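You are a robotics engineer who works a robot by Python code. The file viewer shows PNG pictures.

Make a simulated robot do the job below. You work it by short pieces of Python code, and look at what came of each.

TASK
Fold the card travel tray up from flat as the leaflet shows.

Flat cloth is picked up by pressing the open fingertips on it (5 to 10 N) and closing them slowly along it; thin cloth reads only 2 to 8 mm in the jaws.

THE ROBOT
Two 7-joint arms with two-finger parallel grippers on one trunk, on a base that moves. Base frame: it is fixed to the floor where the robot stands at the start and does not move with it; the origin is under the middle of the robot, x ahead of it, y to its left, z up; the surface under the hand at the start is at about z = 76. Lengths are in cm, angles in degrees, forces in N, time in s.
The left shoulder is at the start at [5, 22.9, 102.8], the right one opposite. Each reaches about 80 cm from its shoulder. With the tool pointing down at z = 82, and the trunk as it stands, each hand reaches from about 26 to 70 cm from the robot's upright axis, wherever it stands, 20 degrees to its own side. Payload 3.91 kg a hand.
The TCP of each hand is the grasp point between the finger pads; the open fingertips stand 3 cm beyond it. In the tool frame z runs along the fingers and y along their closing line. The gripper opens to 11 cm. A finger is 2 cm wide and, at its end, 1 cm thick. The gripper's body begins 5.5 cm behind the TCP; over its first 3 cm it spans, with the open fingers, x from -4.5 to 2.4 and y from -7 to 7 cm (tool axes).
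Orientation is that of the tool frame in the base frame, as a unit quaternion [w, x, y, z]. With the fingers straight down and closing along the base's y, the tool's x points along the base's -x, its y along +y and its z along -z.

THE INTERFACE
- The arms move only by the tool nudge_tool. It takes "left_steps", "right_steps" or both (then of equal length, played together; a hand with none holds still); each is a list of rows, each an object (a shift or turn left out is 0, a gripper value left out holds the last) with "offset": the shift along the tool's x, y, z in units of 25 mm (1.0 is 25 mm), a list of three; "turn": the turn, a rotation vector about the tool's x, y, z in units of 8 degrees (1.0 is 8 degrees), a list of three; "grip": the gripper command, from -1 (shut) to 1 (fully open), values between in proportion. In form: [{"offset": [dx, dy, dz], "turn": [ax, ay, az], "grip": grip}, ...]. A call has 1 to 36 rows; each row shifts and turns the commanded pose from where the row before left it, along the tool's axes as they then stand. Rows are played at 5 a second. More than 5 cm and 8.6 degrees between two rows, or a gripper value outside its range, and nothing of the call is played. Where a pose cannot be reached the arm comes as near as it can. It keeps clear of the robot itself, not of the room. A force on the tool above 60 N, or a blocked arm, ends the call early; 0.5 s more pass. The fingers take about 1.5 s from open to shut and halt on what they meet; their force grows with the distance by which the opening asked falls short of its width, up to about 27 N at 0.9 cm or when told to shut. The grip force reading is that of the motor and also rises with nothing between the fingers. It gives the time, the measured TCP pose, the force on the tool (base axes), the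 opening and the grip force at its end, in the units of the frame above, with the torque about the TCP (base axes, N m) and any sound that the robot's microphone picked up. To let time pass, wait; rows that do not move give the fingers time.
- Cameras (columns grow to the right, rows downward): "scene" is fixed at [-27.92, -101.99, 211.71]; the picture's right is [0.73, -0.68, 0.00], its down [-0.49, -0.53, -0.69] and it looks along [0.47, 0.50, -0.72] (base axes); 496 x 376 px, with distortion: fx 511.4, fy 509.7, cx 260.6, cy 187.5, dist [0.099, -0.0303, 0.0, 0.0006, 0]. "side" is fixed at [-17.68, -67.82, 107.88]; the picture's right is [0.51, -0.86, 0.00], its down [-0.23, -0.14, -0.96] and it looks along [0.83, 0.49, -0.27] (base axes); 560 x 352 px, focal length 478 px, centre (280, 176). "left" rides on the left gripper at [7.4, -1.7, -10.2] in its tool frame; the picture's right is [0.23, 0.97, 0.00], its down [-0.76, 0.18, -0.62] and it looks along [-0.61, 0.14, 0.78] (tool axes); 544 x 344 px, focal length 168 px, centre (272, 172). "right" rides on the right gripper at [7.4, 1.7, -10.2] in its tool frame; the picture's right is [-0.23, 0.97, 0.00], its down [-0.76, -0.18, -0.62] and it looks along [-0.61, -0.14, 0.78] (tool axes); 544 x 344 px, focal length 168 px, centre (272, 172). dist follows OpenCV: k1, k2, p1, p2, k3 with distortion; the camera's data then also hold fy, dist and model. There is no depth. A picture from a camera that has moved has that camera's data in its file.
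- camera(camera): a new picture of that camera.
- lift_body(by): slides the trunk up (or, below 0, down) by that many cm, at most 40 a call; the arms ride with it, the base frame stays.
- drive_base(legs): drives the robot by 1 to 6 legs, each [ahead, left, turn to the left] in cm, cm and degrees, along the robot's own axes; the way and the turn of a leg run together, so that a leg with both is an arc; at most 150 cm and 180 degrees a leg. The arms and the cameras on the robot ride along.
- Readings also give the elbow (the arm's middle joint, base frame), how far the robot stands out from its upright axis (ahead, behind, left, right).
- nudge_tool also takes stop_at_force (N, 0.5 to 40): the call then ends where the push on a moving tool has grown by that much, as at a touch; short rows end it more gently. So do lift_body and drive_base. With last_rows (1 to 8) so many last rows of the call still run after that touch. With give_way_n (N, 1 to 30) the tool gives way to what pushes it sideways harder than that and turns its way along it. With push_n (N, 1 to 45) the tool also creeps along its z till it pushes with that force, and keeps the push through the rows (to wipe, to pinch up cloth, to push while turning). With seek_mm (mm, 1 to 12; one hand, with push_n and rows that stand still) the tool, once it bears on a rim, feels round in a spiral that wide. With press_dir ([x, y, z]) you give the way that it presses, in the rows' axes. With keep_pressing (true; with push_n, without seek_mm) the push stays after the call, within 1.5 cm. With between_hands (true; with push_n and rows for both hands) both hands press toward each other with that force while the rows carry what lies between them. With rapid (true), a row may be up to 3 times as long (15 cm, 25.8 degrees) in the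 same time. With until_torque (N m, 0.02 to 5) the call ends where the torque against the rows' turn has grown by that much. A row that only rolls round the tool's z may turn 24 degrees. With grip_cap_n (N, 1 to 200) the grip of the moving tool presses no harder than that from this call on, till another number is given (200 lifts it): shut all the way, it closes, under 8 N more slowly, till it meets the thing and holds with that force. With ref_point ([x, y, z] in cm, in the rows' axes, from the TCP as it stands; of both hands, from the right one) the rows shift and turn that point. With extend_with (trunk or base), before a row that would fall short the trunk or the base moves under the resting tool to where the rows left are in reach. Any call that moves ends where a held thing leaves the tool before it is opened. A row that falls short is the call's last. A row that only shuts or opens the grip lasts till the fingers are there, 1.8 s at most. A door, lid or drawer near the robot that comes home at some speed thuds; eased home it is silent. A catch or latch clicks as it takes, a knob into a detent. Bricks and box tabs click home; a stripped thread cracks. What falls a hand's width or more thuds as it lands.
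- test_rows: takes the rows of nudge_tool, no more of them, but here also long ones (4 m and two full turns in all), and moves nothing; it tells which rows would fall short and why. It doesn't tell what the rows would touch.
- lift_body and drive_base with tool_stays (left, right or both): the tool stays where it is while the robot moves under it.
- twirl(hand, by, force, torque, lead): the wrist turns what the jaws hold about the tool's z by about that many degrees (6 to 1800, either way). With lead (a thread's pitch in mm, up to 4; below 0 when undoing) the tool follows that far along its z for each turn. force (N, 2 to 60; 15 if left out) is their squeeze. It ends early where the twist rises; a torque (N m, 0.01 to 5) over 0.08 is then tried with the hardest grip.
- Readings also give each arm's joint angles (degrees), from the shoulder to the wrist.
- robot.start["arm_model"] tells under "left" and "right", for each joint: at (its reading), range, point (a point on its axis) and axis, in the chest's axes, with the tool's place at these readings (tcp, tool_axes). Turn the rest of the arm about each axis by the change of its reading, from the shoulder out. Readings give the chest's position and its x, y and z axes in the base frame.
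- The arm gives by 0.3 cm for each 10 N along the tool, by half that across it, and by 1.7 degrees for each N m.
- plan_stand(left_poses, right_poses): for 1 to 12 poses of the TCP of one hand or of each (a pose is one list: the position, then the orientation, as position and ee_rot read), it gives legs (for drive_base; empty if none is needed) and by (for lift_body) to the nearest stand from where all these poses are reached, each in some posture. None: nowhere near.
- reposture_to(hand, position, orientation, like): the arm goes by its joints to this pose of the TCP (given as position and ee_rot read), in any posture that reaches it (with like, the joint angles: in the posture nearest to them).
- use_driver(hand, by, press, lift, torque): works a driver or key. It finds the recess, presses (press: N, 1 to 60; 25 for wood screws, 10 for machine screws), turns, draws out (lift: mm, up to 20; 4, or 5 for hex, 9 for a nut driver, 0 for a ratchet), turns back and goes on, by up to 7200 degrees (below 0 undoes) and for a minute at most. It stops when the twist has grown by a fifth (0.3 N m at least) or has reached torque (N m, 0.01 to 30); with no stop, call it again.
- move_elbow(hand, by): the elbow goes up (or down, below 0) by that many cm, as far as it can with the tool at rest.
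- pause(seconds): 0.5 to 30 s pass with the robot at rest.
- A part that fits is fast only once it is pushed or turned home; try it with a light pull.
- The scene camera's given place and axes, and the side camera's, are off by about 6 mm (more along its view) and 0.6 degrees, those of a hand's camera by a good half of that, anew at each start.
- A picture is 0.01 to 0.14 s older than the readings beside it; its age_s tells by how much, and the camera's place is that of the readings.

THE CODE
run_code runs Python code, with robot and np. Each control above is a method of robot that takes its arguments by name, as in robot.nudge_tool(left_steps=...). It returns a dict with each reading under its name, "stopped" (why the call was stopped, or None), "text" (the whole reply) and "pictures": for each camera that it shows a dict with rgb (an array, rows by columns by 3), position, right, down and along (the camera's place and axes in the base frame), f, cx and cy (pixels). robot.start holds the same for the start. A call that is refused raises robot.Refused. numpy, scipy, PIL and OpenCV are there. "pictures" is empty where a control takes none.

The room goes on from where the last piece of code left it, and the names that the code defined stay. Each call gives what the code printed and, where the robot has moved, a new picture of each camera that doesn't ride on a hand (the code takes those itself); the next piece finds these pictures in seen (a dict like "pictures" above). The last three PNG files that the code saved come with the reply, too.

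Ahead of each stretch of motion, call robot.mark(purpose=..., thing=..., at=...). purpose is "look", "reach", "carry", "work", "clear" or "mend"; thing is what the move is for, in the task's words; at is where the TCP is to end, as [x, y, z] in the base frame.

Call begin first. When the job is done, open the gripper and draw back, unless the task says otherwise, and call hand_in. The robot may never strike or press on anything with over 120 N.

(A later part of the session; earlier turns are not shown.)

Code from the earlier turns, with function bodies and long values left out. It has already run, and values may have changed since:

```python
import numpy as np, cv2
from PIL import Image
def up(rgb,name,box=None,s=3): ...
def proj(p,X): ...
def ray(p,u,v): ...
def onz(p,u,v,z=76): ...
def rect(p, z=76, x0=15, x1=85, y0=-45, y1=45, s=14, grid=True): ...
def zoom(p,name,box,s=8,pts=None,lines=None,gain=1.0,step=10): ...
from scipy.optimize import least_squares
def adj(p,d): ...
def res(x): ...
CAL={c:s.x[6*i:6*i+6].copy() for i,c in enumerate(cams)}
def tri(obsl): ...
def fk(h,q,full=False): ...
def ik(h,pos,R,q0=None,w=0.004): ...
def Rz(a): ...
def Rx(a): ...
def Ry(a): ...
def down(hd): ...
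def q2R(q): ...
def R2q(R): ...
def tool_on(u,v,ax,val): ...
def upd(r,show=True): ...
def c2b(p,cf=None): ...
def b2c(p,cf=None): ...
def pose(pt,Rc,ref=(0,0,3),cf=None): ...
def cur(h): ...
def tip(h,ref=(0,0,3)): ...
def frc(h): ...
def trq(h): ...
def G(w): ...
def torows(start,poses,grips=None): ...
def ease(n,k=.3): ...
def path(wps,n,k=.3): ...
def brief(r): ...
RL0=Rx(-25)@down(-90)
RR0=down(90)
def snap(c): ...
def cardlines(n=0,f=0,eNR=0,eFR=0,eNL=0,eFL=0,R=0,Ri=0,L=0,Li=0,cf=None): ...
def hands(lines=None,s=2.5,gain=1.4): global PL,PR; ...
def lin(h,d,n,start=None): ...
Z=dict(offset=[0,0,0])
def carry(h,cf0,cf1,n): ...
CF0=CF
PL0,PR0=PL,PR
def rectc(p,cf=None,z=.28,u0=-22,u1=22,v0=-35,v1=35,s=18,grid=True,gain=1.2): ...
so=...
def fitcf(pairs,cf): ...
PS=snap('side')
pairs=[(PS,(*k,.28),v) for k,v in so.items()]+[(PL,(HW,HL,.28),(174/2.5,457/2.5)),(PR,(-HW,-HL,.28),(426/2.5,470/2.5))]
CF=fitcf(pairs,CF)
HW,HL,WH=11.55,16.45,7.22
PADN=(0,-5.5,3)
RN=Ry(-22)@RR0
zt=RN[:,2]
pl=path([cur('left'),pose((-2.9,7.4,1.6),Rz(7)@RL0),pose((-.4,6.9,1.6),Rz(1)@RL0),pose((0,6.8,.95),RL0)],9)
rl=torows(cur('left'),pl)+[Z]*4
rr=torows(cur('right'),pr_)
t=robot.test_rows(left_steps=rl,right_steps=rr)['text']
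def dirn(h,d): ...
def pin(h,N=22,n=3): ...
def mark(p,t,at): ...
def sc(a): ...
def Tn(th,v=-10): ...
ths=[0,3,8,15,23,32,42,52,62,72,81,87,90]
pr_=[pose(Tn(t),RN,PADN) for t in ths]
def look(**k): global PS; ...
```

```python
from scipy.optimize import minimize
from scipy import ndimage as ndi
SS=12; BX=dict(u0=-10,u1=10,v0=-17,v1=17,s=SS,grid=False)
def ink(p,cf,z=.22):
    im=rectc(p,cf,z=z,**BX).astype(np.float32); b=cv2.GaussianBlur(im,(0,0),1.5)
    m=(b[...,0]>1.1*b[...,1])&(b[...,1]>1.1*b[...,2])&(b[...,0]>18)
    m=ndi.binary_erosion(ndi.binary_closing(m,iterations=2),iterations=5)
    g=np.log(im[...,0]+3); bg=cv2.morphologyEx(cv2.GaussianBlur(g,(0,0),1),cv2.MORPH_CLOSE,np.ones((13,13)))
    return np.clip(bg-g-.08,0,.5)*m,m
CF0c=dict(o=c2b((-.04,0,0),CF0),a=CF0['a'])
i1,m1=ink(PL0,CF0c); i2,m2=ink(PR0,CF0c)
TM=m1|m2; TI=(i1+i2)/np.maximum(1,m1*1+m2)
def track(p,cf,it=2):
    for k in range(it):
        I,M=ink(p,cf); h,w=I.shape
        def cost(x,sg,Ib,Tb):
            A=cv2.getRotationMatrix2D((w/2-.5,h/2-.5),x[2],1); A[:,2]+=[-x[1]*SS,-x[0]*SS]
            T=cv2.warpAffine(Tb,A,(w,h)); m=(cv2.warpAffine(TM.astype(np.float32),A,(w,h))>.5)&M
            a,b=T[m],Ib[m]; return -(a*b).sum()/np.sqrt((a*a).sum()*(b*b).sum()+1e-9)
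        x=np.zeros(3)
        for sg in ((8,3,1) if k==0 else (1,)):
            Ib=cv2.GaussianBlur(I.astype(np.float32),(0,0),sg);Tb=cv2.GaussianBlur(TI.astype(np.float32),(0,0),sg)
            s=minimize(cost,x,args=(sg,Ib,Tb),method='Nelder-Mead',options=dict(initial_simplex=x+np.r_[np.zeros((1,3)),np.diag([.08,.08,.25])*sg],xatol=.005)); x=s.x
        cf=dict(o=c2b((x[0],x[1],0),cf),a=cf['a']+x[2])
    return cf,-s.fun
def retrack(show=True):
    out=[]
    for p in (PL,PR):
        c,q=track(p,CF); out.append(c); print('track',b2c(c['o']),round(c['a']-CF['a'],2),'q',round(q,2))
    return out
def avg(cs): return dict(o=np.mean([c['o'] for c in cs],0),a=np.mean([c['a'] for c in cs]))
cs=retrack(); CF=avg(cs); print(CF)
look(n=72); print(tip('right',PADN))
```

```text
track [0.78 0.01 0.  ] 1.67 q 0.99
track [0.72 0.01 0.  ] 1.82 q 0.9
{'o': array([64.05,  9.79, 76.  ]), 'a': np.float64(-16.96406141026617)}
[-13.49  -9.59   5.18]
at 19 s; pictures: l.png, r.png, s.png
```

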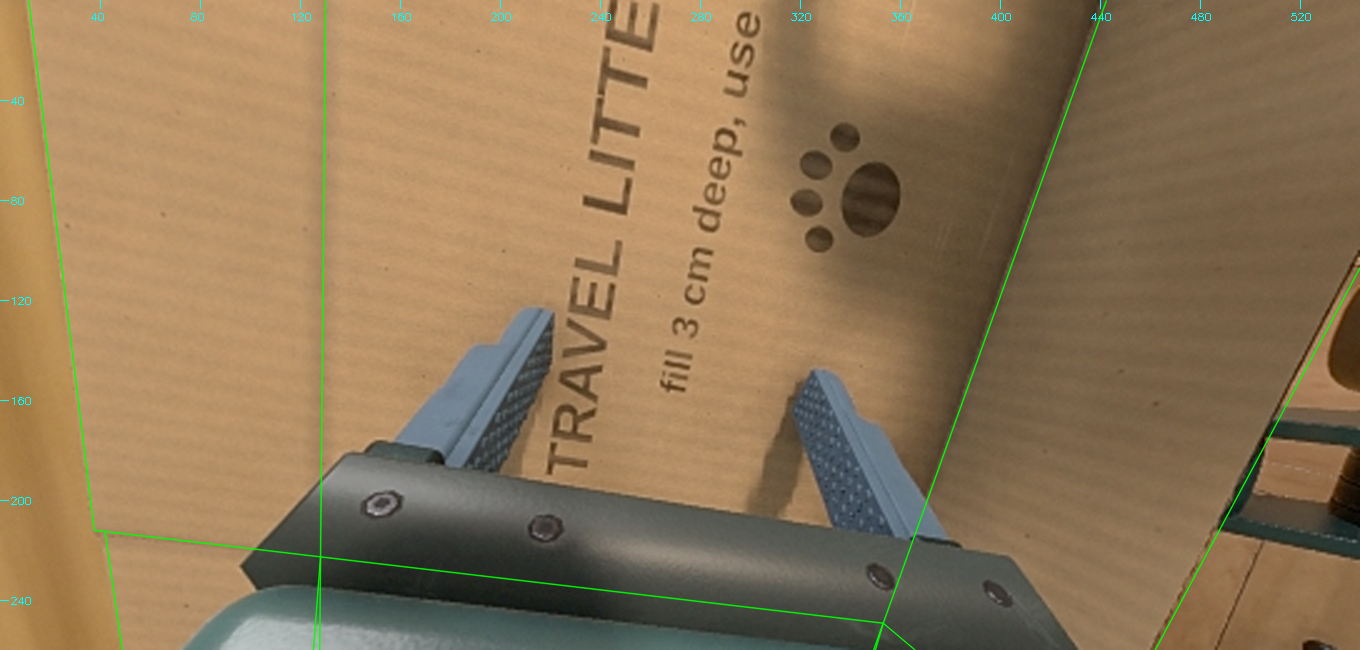

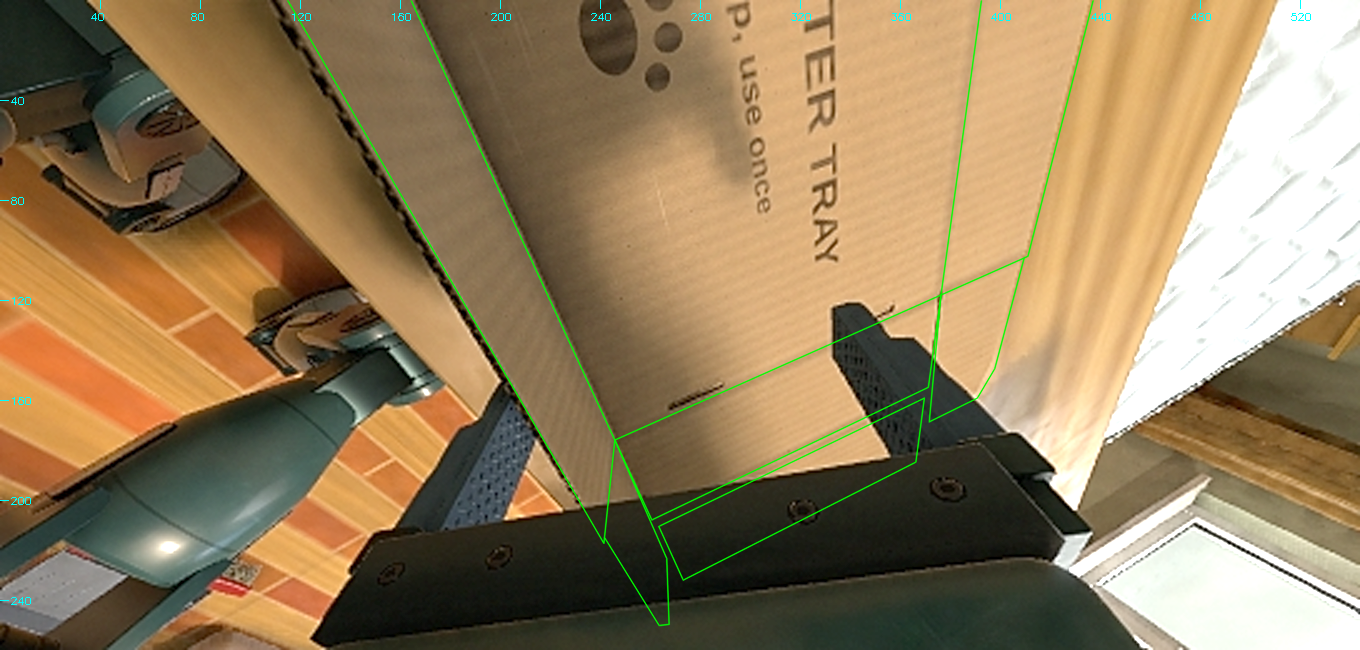

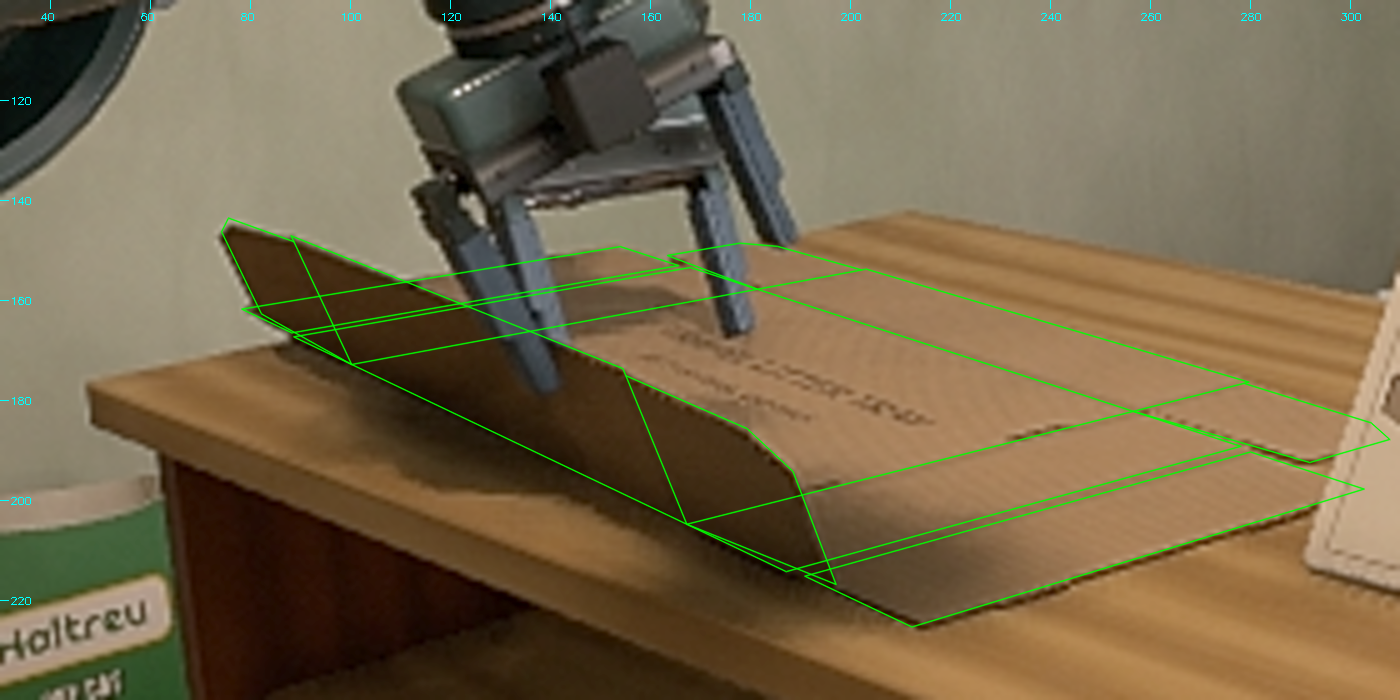

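```python
pin('left',32,2)
def Tn2(th,r,v=-9.6):
    s_,c_=sc(th); return np.array([-11.7,v,.15])+r*np.array([-c_,0,s_])+.15*np.array([-s_,0,-c_])
ths=[75,82,91,100,109,116,120]
pr_=[pose(Tn2(t,np.interp(t,[71,120],[5.35,5.9])),RN,PADN) for t in ths]
mark('work','near long wall of the card travel tray',pr_[-1][0])
brief(robot.nudge_tool(right_steps=torows(cur('right'),pr_)+[Z]*2))
hands(); CF=avg(retrack()); look(n=120); print(tip('right',PADN),Tn2(120,5.9))
```

```text
clock: 19.5|left joints allow a turn about the tool's z of: [120.0, -250.0] stopped: None
  left tip [-0.31  6.89  0.54] F [ 2.45  1.9  32.4 ] T [-0.08  0.48  0.32] open 8.91 elb [-21.  37.  26.] q [  89   33 -100   87  -71   62  -50]
  right tip [-8.35 -9.71  7.15] F [-7.28 -0.13  0.8 ] T [0.08 0.41 0.06] open 11.01 elb [-13. -39.  34.] q [ 106   32 -105  128 -104   82   15]
clock: 21.4|right joints allow a turn about the tool's z of: [170.0, -180.0] stopped: None
  left tip [-0.3   6.89  0.54] F [ 4.65  2.57 31.6 ] T [-0.05  0.4   0.37] open 8.91 elb [-21.  37.  26.] q [  89   33 -100   87  -71   62  -50]
  right tip [-3.64 -9.74  7.4 ] F [-6.28 -0.66  0.3 ] T [0.02 0.26 0.01] open 11.01 elb [-13. -39.  34.] q [ 106   33 -106  120 -104   79    6]
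track [0.22 0.05 0.  ] -0.05 q 0.97
track [ 0.01 -0.08  0.  ] 0.1 q 0.87
[-8.85 -9.69  5.32] [-8.88 -9.6   5.33]
at 21 s; pictures: scene, side, l.png, r.png, s.png
```

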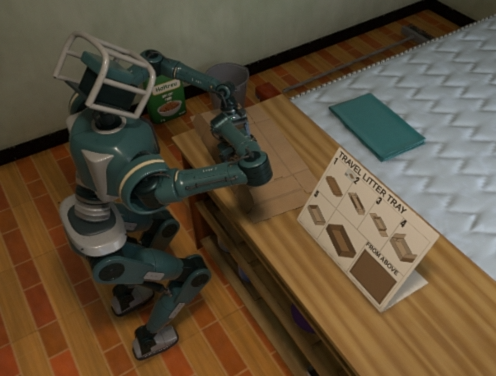

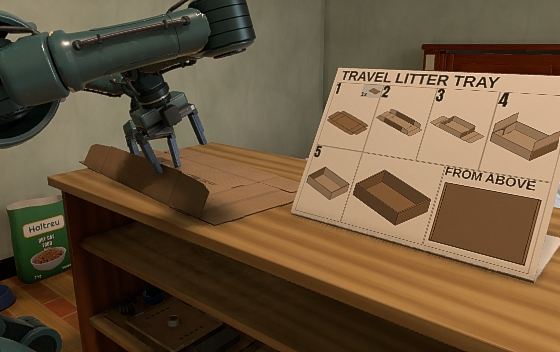

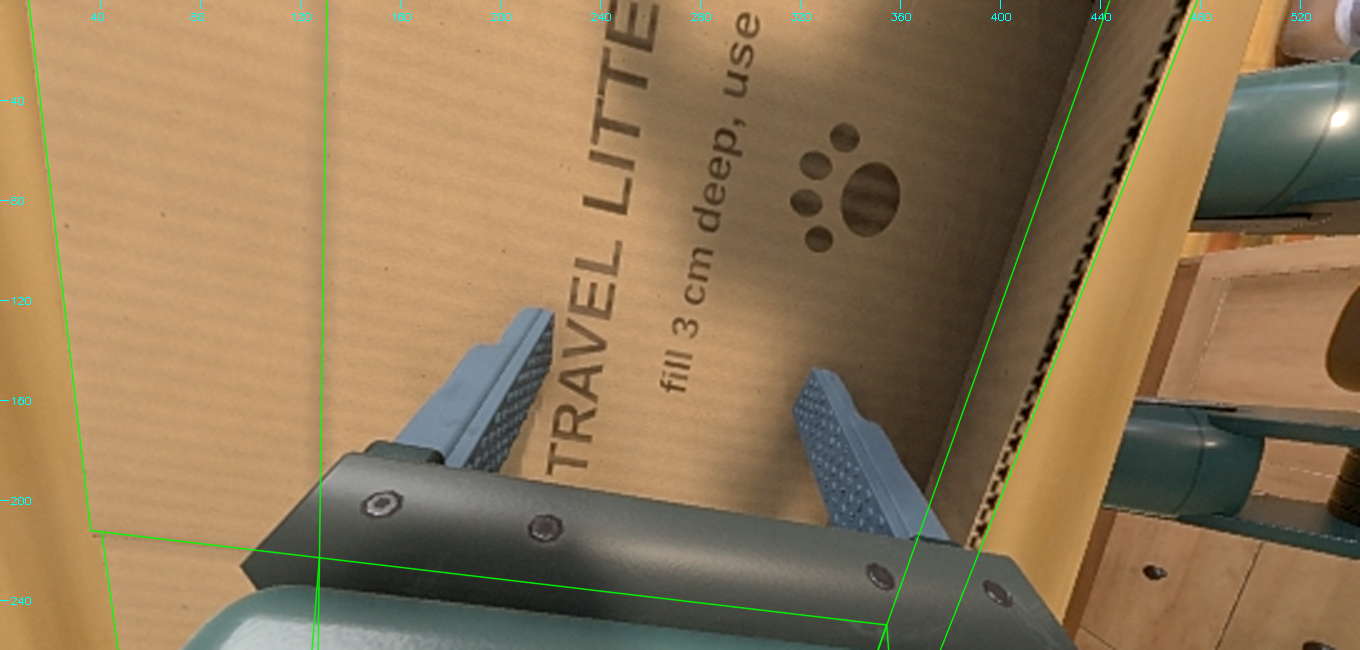

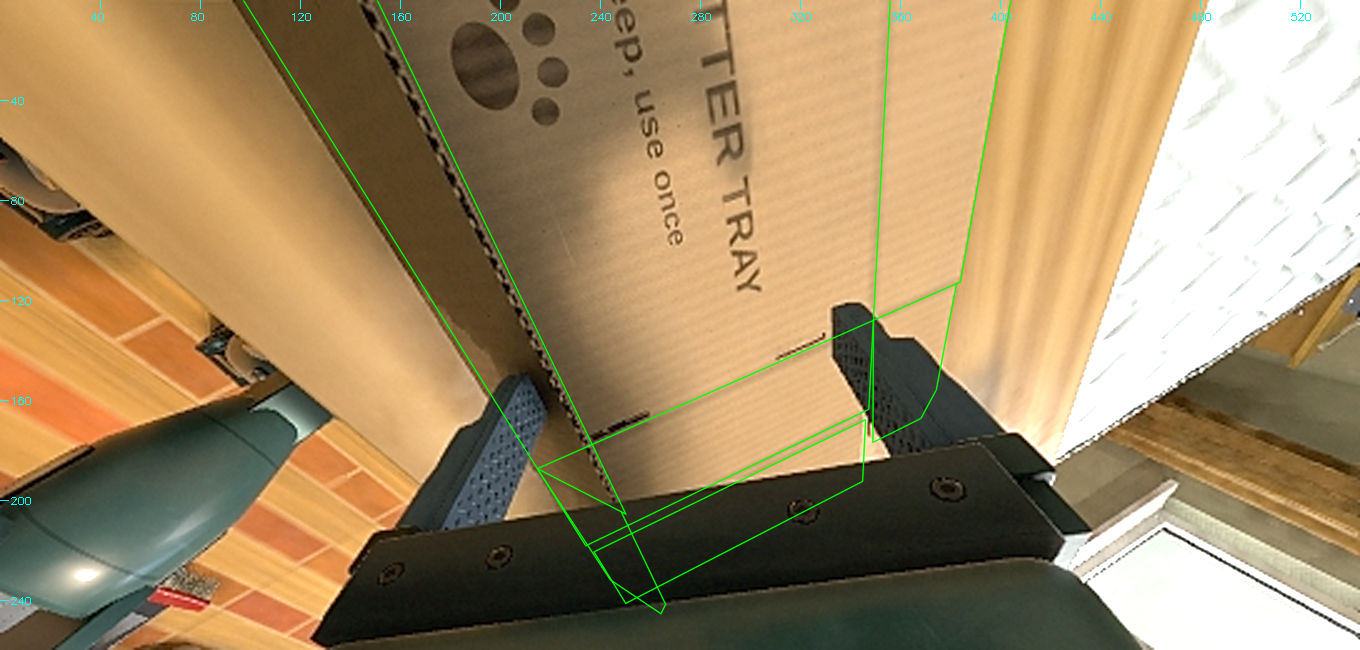

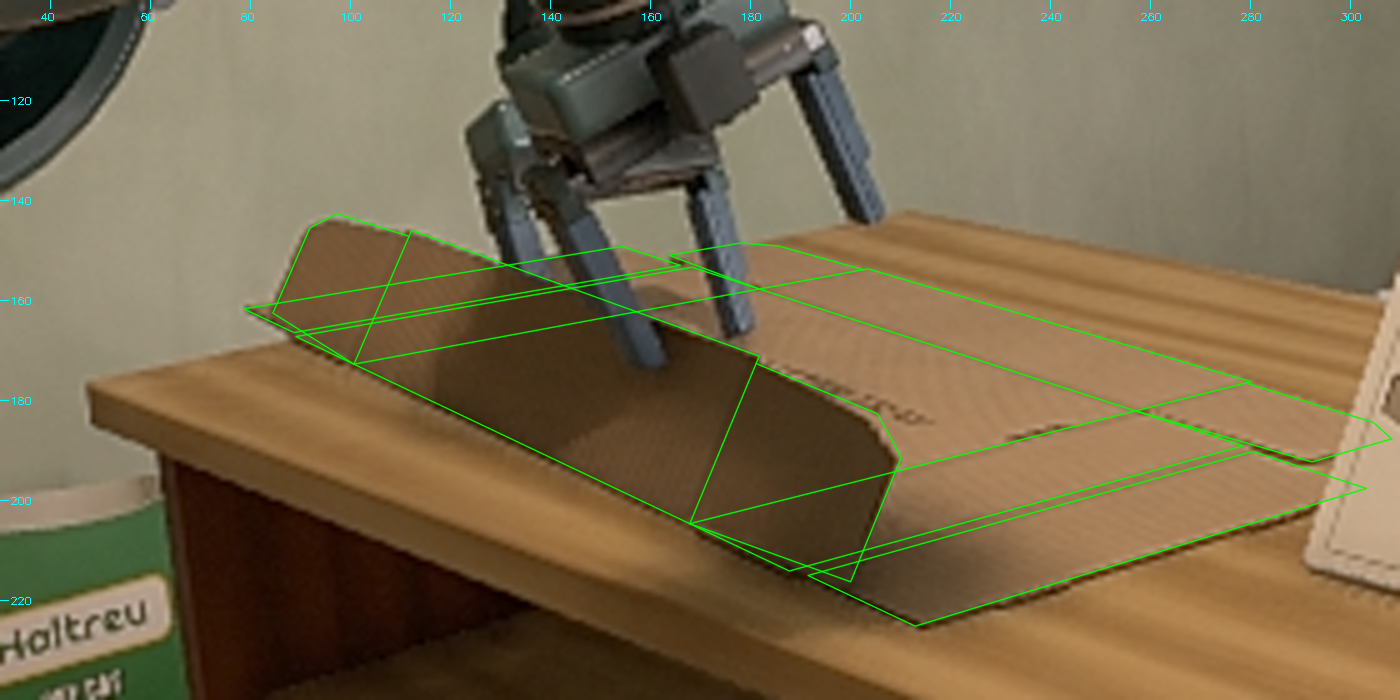

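```python
pr_=[pose(Tn2(t,r),RN,PADN) for t,r in ((114,6),(104,6.1),(94,6.2),(87,6.3))]
mark('clear','near long wall of the card travel tray',pr_[-1][0])
brief(robot.nudge_tool(right_steps=torows(cur('right'),pr_)))
hands(); CF=avg(retrack()); look(n=90); print(tip('right',PADN))
```

```text
clock: 22.7|right joints allow a turn about the tool's z of: [160.0, -180.0] stopped: None
  left tip [-0.41  6.9   0.53] F [ 2.62  2.05 31.7 ] T [-0.04  0.42  0.38] open 8.91 elb [-21.  37.  26.] q [  89   33 -100   87  -71   62  -50]
  right tip [-6.72 -9.58  8.44] F [-1.84 -0.14 -0.3 ] T [-0.01  0.04  0.02] open 11.01 elb [-14. -39.  35.] q [ 108   33 -104  126 -103   82   11]
track [0.1  0.08 0.  ] -0.01 q 0.97
track [-0.16 -0.1   0.  ] 0.2 q 0.92
[-11.79  -9.55   6.33]
at 23 s; pictures: scene, side, l.png, r.png, s.png
```

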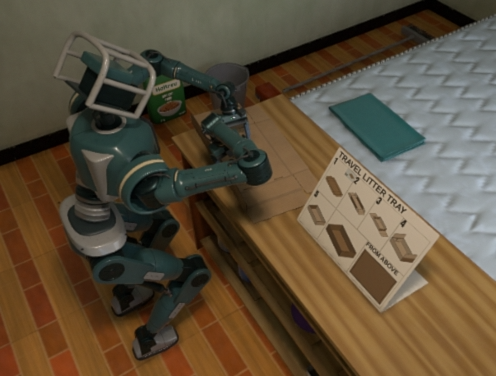

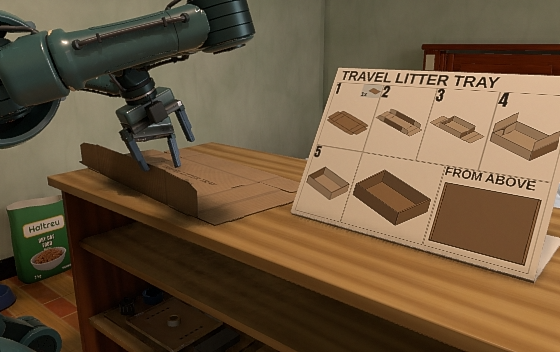

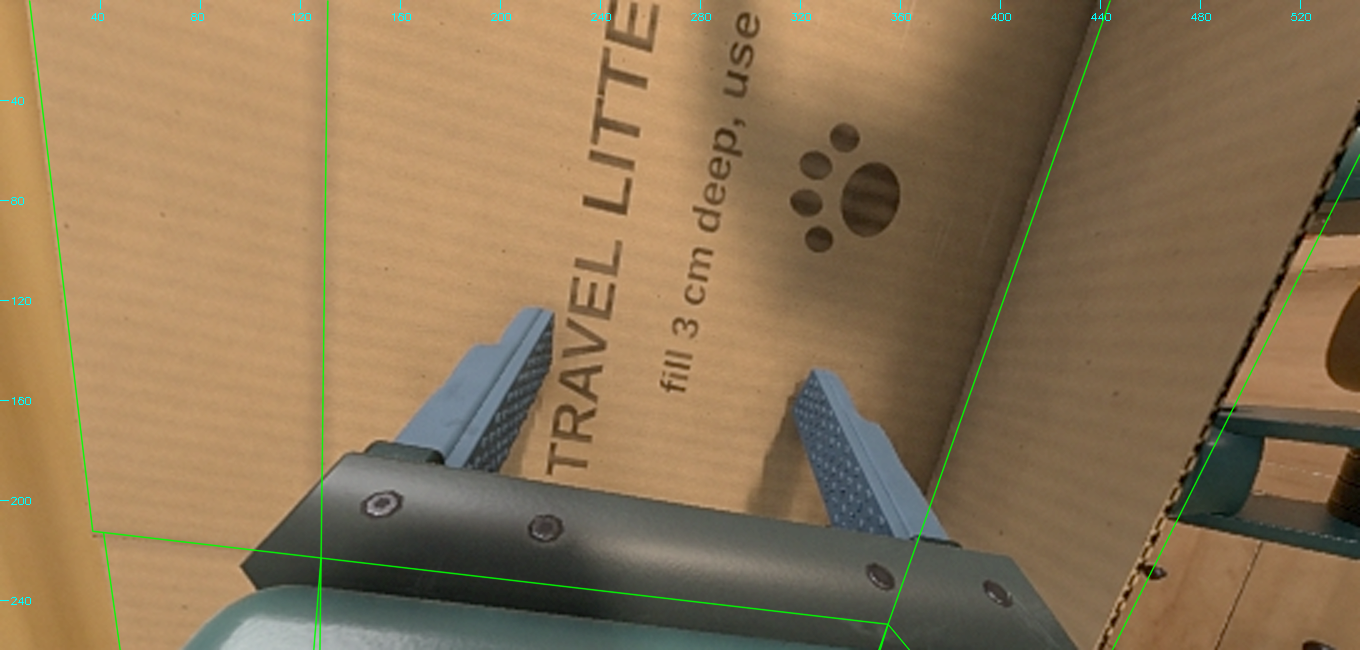

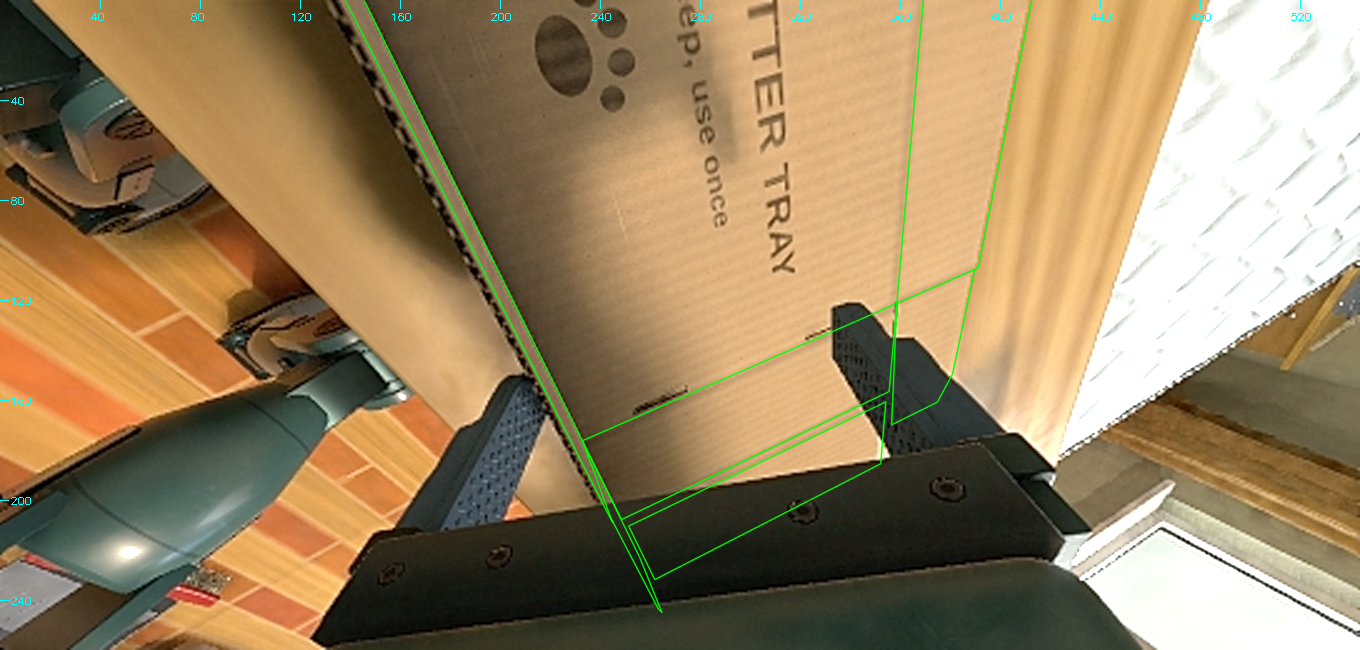

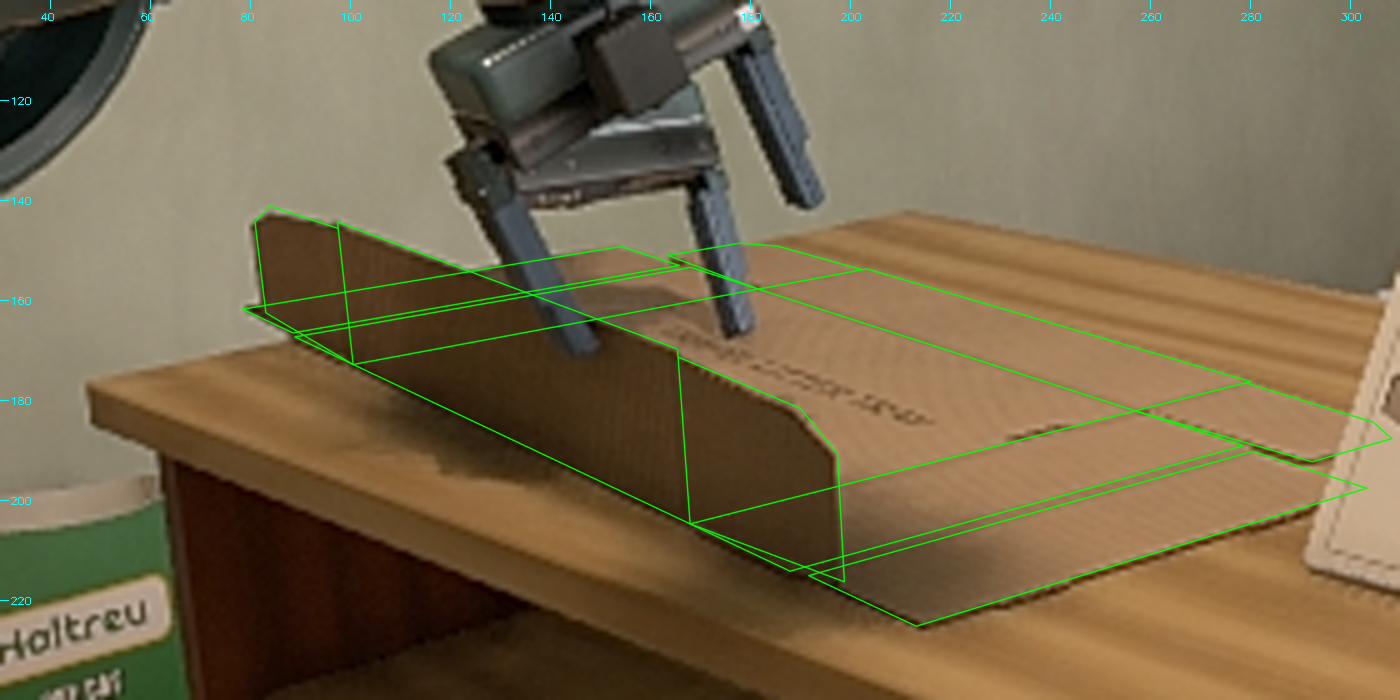

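```python
pr_=[pose(Tn2(t,r)+[dx,0,0],RN,PADN) for t,r,dx in ((95,6.2,0),(106,6.1,.1),(118,6.1,.2),(129,6.1,.25),(135,6.1,.25))]
mark('work','near long wall of the card travel tray',pr_[-1][0])
brief(robot.nudge_tool(right_steps=torows(cur('right'),pr_)+[Z]*3))
hands(); CF=avg(retrack()); look(n=135); print(tip('right',PADN),Tn2(135,6.1))
```

```text
clock: 24.4|right joints allow a turn about the tool's z of: [170.0, -180.0] stopped: None
  left tip [-0.38  6.91  0.54] F [ 4.05  2.48 32.3 ] T [-0.04  0.45  0.35] open 8.91 elb [-21.  37.  26.] q [  89   33 -100   87  -71   62  -50]
  right tip [-2.42 -9.56  6.81] F [-3.87  0.71  2.7 ] T [0.01 0.31 0.  ] open 11.01 elb [-13. -39.  34.] q [ 106   33 -106  117 -104   78    4]
track [0.14 0.08 0.  ] -0.15 q 0.97
track [ 0.07 -0.07  0.  ] -0.13 q 0.87
[-7.62 -9.55  4.78] [-7.49 -9.6   4.57]
at 24 s; pictures: scene, side, l.png, r.png, s.png
```

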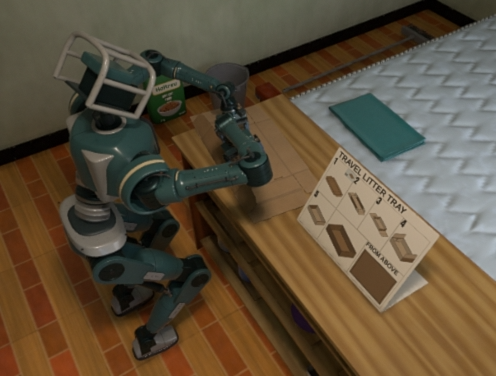

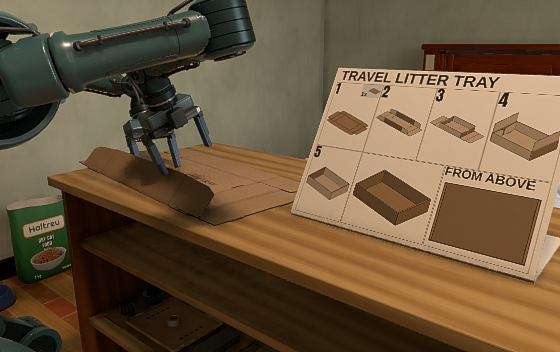

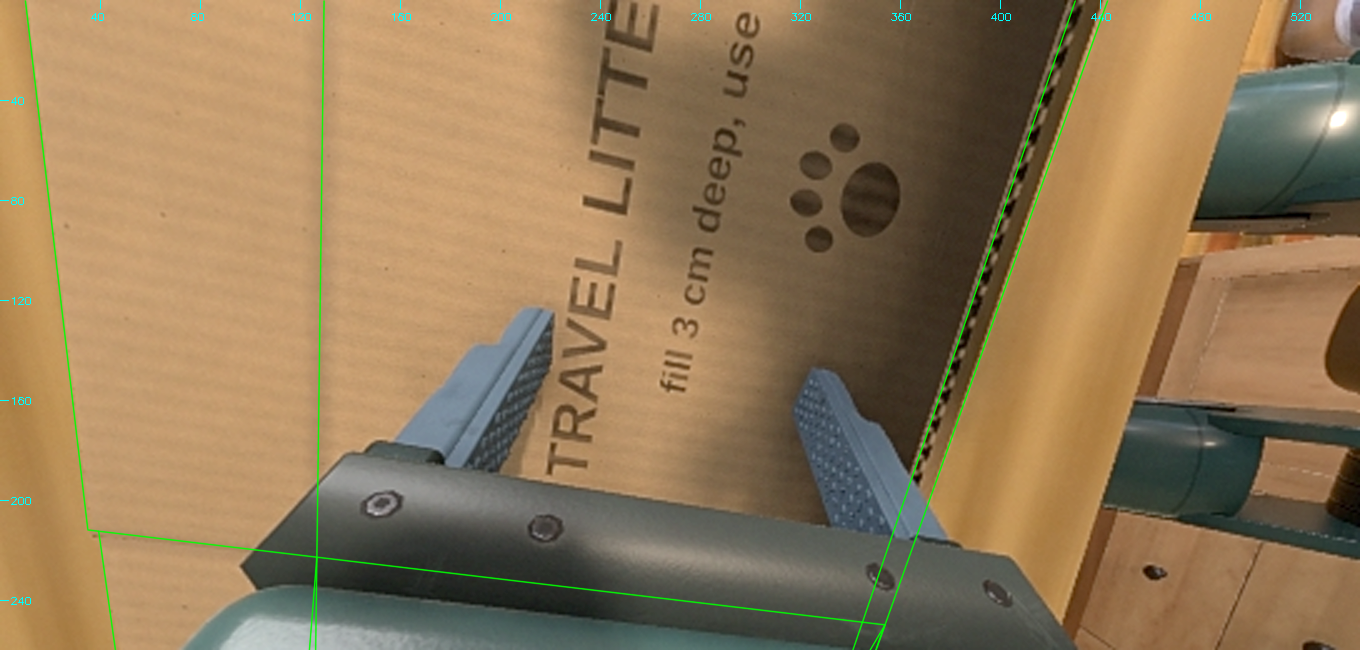

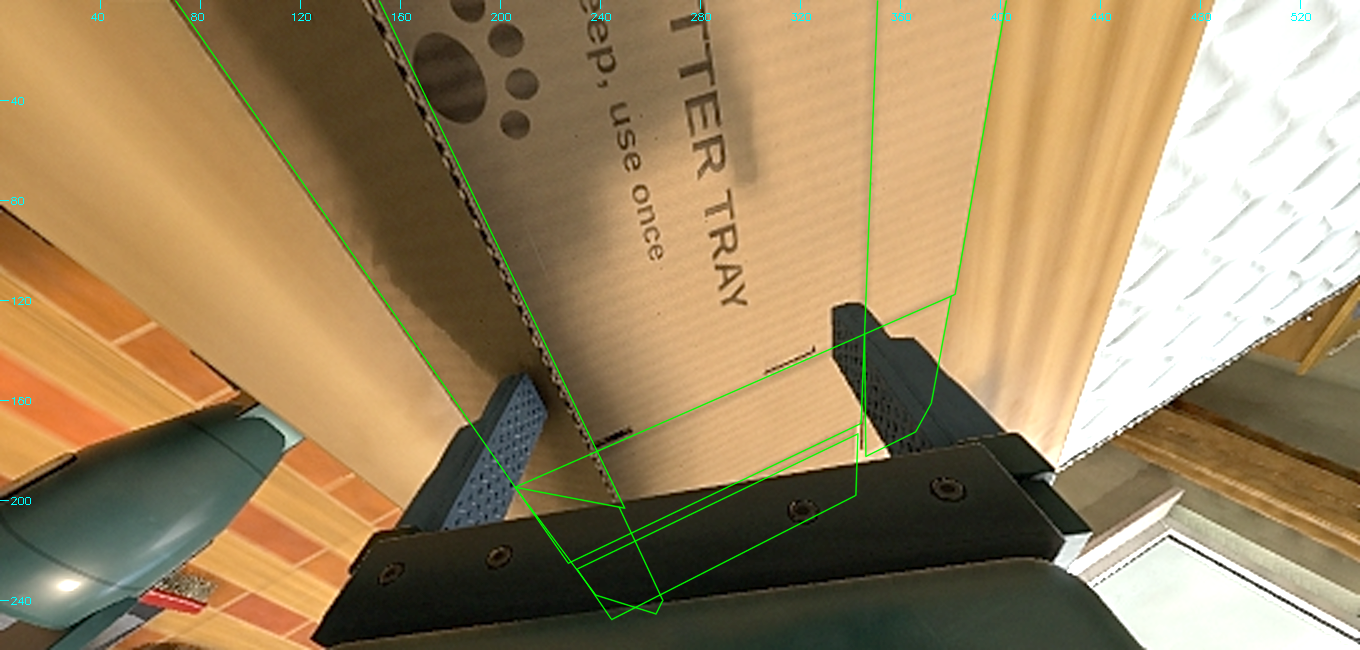

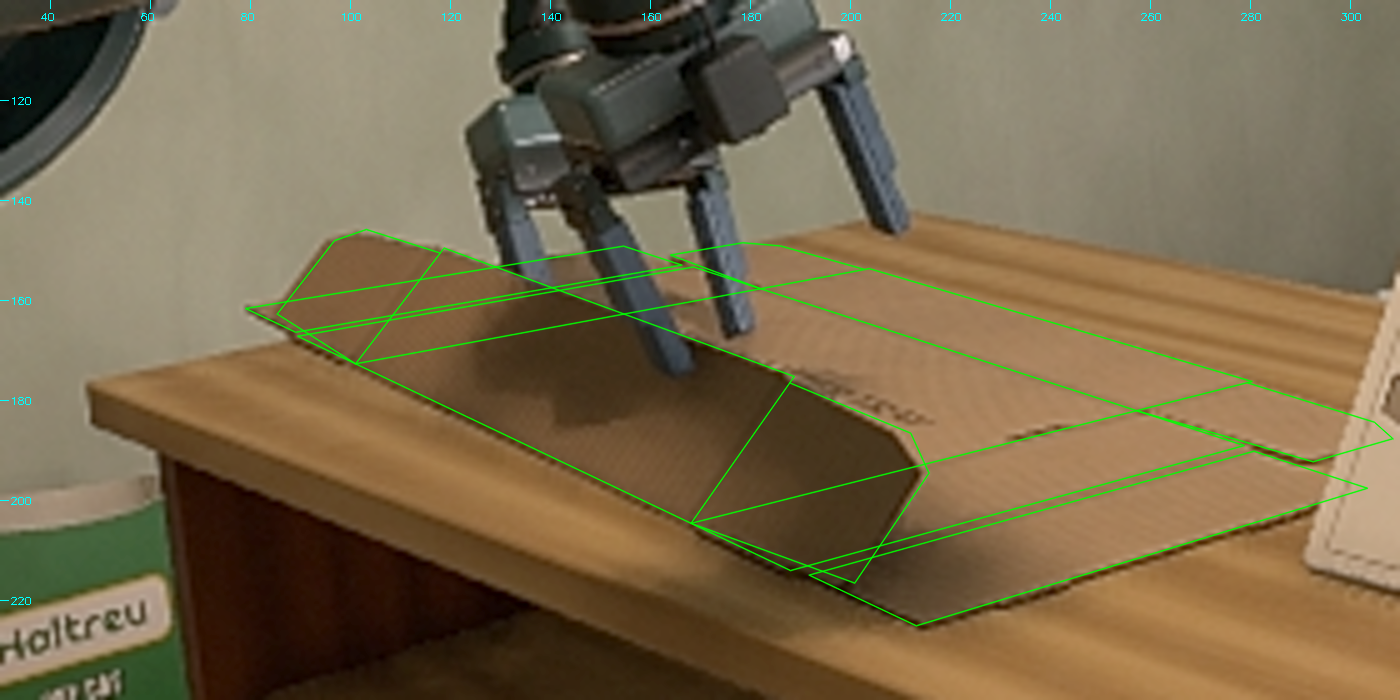

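```python
brief(robot.nudge_tool(right_steps=lin('right',(.28,0,-.3),1)+[Z]*6))
print(tip('right',PADN))
pr_=[pose(Tn2(t,r),RN,PADN) for t,r in ((130,6.15),(119,6.2),(106,6.2),(94,6.3),(85,6.4),(81,6.5))]
mark('clear','near long wall of the card travel tray',pr_[-1][0])
brief(robot.nudge_tool(right_steps=torows(cur('right'),pr_)))
hands(); CF=avg(retrack()); look(n=90); print(tip('right',PADN))
```

```text
clock: 25.9|right joints allow a turn about the tool's z of: [170.0, -180.0] stopped: None
  left tip [-0.5   6.9   0.54] F [ 2.92  1.73 31.  ] T [-0.03  0.45  0.37] open 8.91 elb [-22.  37.  26.] q [  89   33 -100   87  -71   62  -50]
  right tip [-2.27 -9.63  6.46] F [-4.51  0.4   4.4 ] T [-0.    0.39 -0.01] open 11.01 elb [-13. -38.  33.] q [ 105   33 -106  116 -104   77    4]
[-7.39 -9.6   4.44]
clock: 28.0|right joints allow a turn about the tool's z of: [160.0, -180.0] stopped: None
  left tip [-0.49  6.9   0.54] F [ 3.62  2.88 32.8 ] T [-0.02  0.38  0.32] open 8.91 elb [-22.  37.  26.] q [  89   33 -100   87  -71   62  -50]
  right tip [-7.38 -9.71  8.47] F [-0.74 -0.65  0.  ] T [-0.1   0.04  0.03] open 11.01 elb [-13. -39.  35.] q [ 108   33 -104  127 -102   82   12]
track [0.03 0.07 0.  ] -0.01 q 0.97
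track [-0.22 -0.01  0.  ] 0.25 q 0.93
[-12.39  -9.75   6.37]
at 28 s; pictures: scene, side, l.png, r.png, s.png
```

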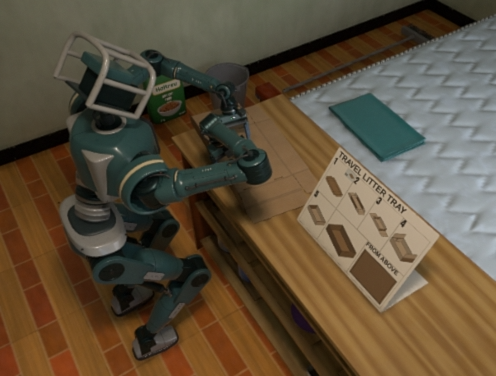

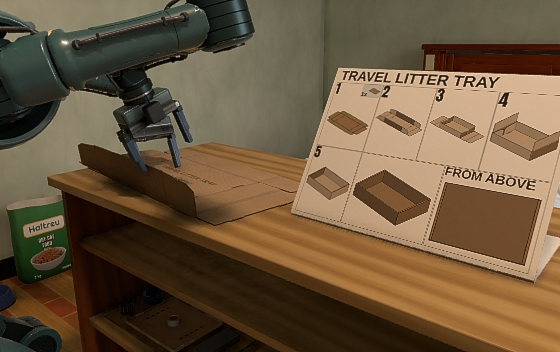

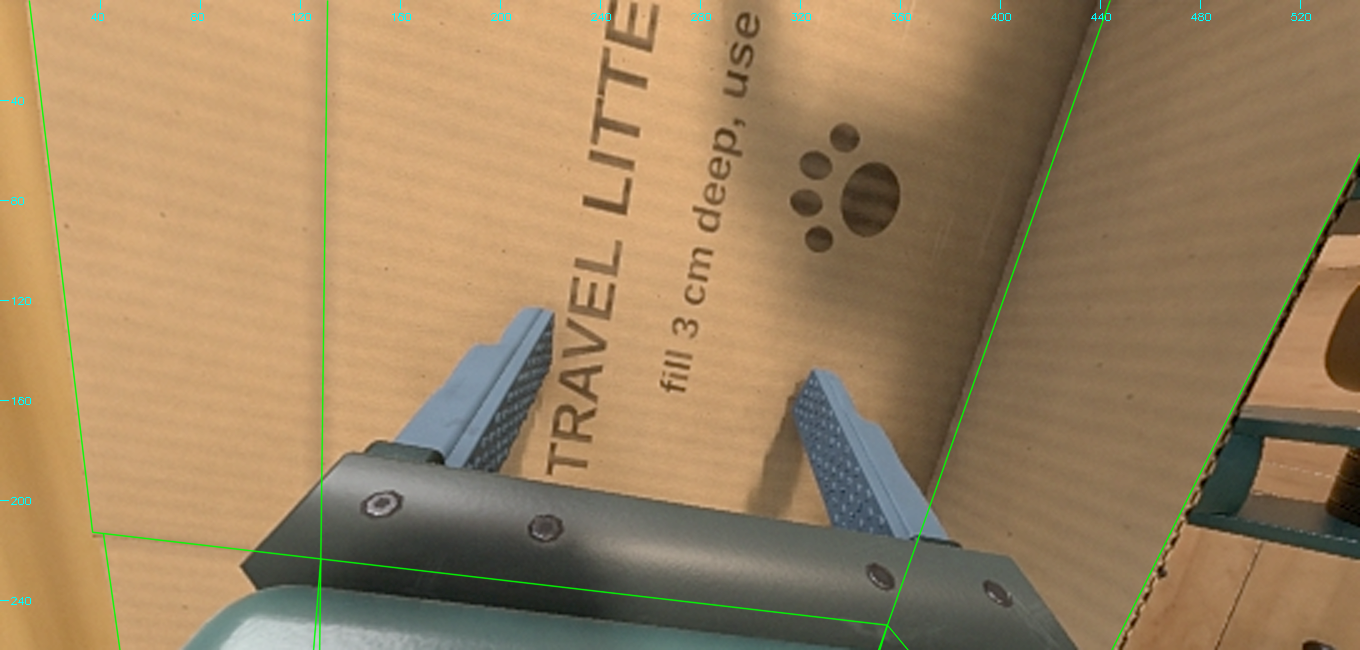

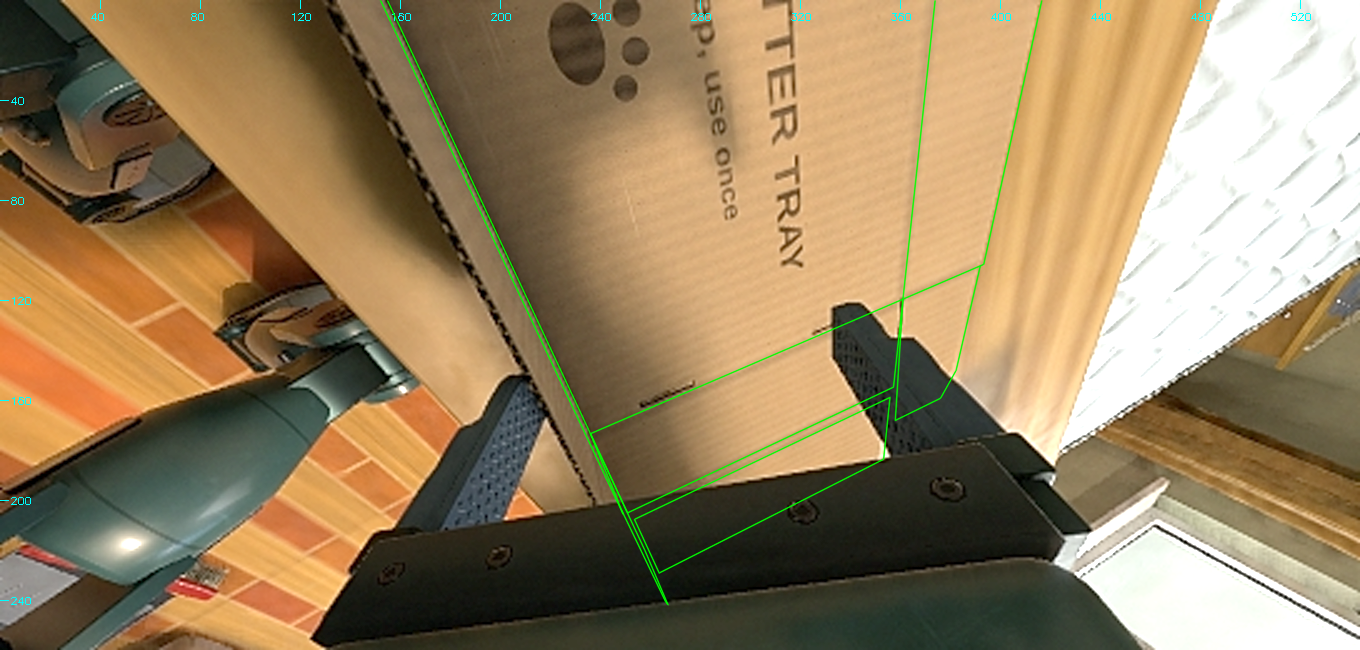

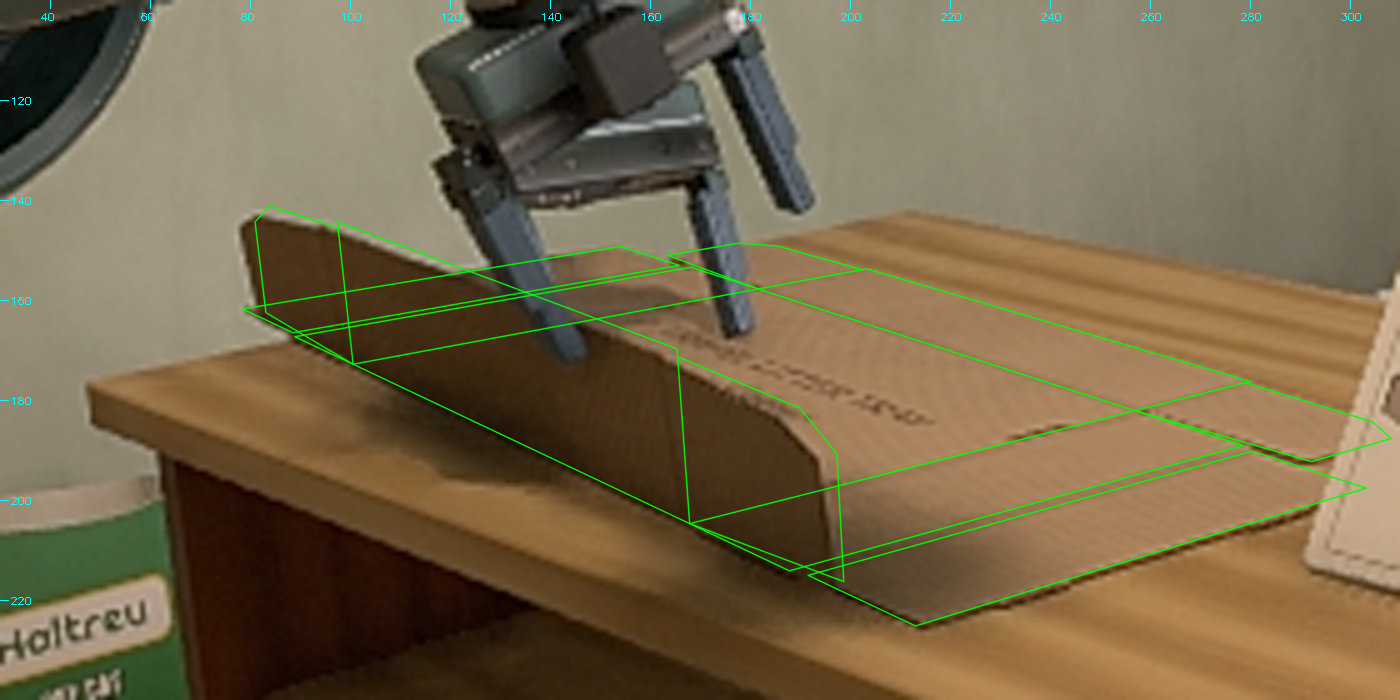

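```python
mark('work','floor of the card travel tray (hold down)',pose((0,6.8,.55),RL0)[0])
rl=lin('left',(0,0,1.5),2)+lin('left',(.7,0,0),3)+lin('left',(0,0,-.6),1)
rl[2]['grip']=G(6.3)
brief(robot.nudge_tool(left_steps=rl))
pin('left',36,3)
hands(); CF=avg(retrack()); look(n=84); print(tip('right',PADN))
```

```text
clock: 29.5|left joints allow a turn about the tool's z of: [120.0, -250.0] stopped: None
  left tip [-0.03  6.86  0.6 ] F [-3.72  2.95 17.2 ] T [0.04 0.12 0.05] open 6.31 elb [-21.  36.  26.] q [  89   32 -100   86  -71   63  -51]
  right tip [-7.27 -9.74  8.35] F [0.01 0.32 1.  ] T [-0.01  0.04  0.  ] open 11.01 elb [-13. -39.  34.] q [ 108   33 -104  127 -102   82   12]
clock: 30.3|left joints allow a turn about the tool's z of: [120.0, -250.0] stopped: None
  left tip [-0.04  6.87  0.59] F [-8.67  5.84 37.7 ] T [ 0.05  0.39 -0.01] open 6.31 elb [-21.  36.  25.] q [  89   32 -100   86  -70   63  -52]
  right tip [-7.36 -9.61  8.23] F [ 0.08  0.44 -0.3 ] T [0.01 0.   0.02] open 11.01 elb [-13. -39.  34.] q [ 108   33 -104  127 -103   82   12]
track [ 0.31 -0.08  0.  ] -0.0 q 0.98
track [ 0.24 -0.11  0.  ] 0.39 q 0.92
[-12.74  -9.49   6.12]
at 30 s; pictures: scene, side, l.png, r.png, s.png
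```

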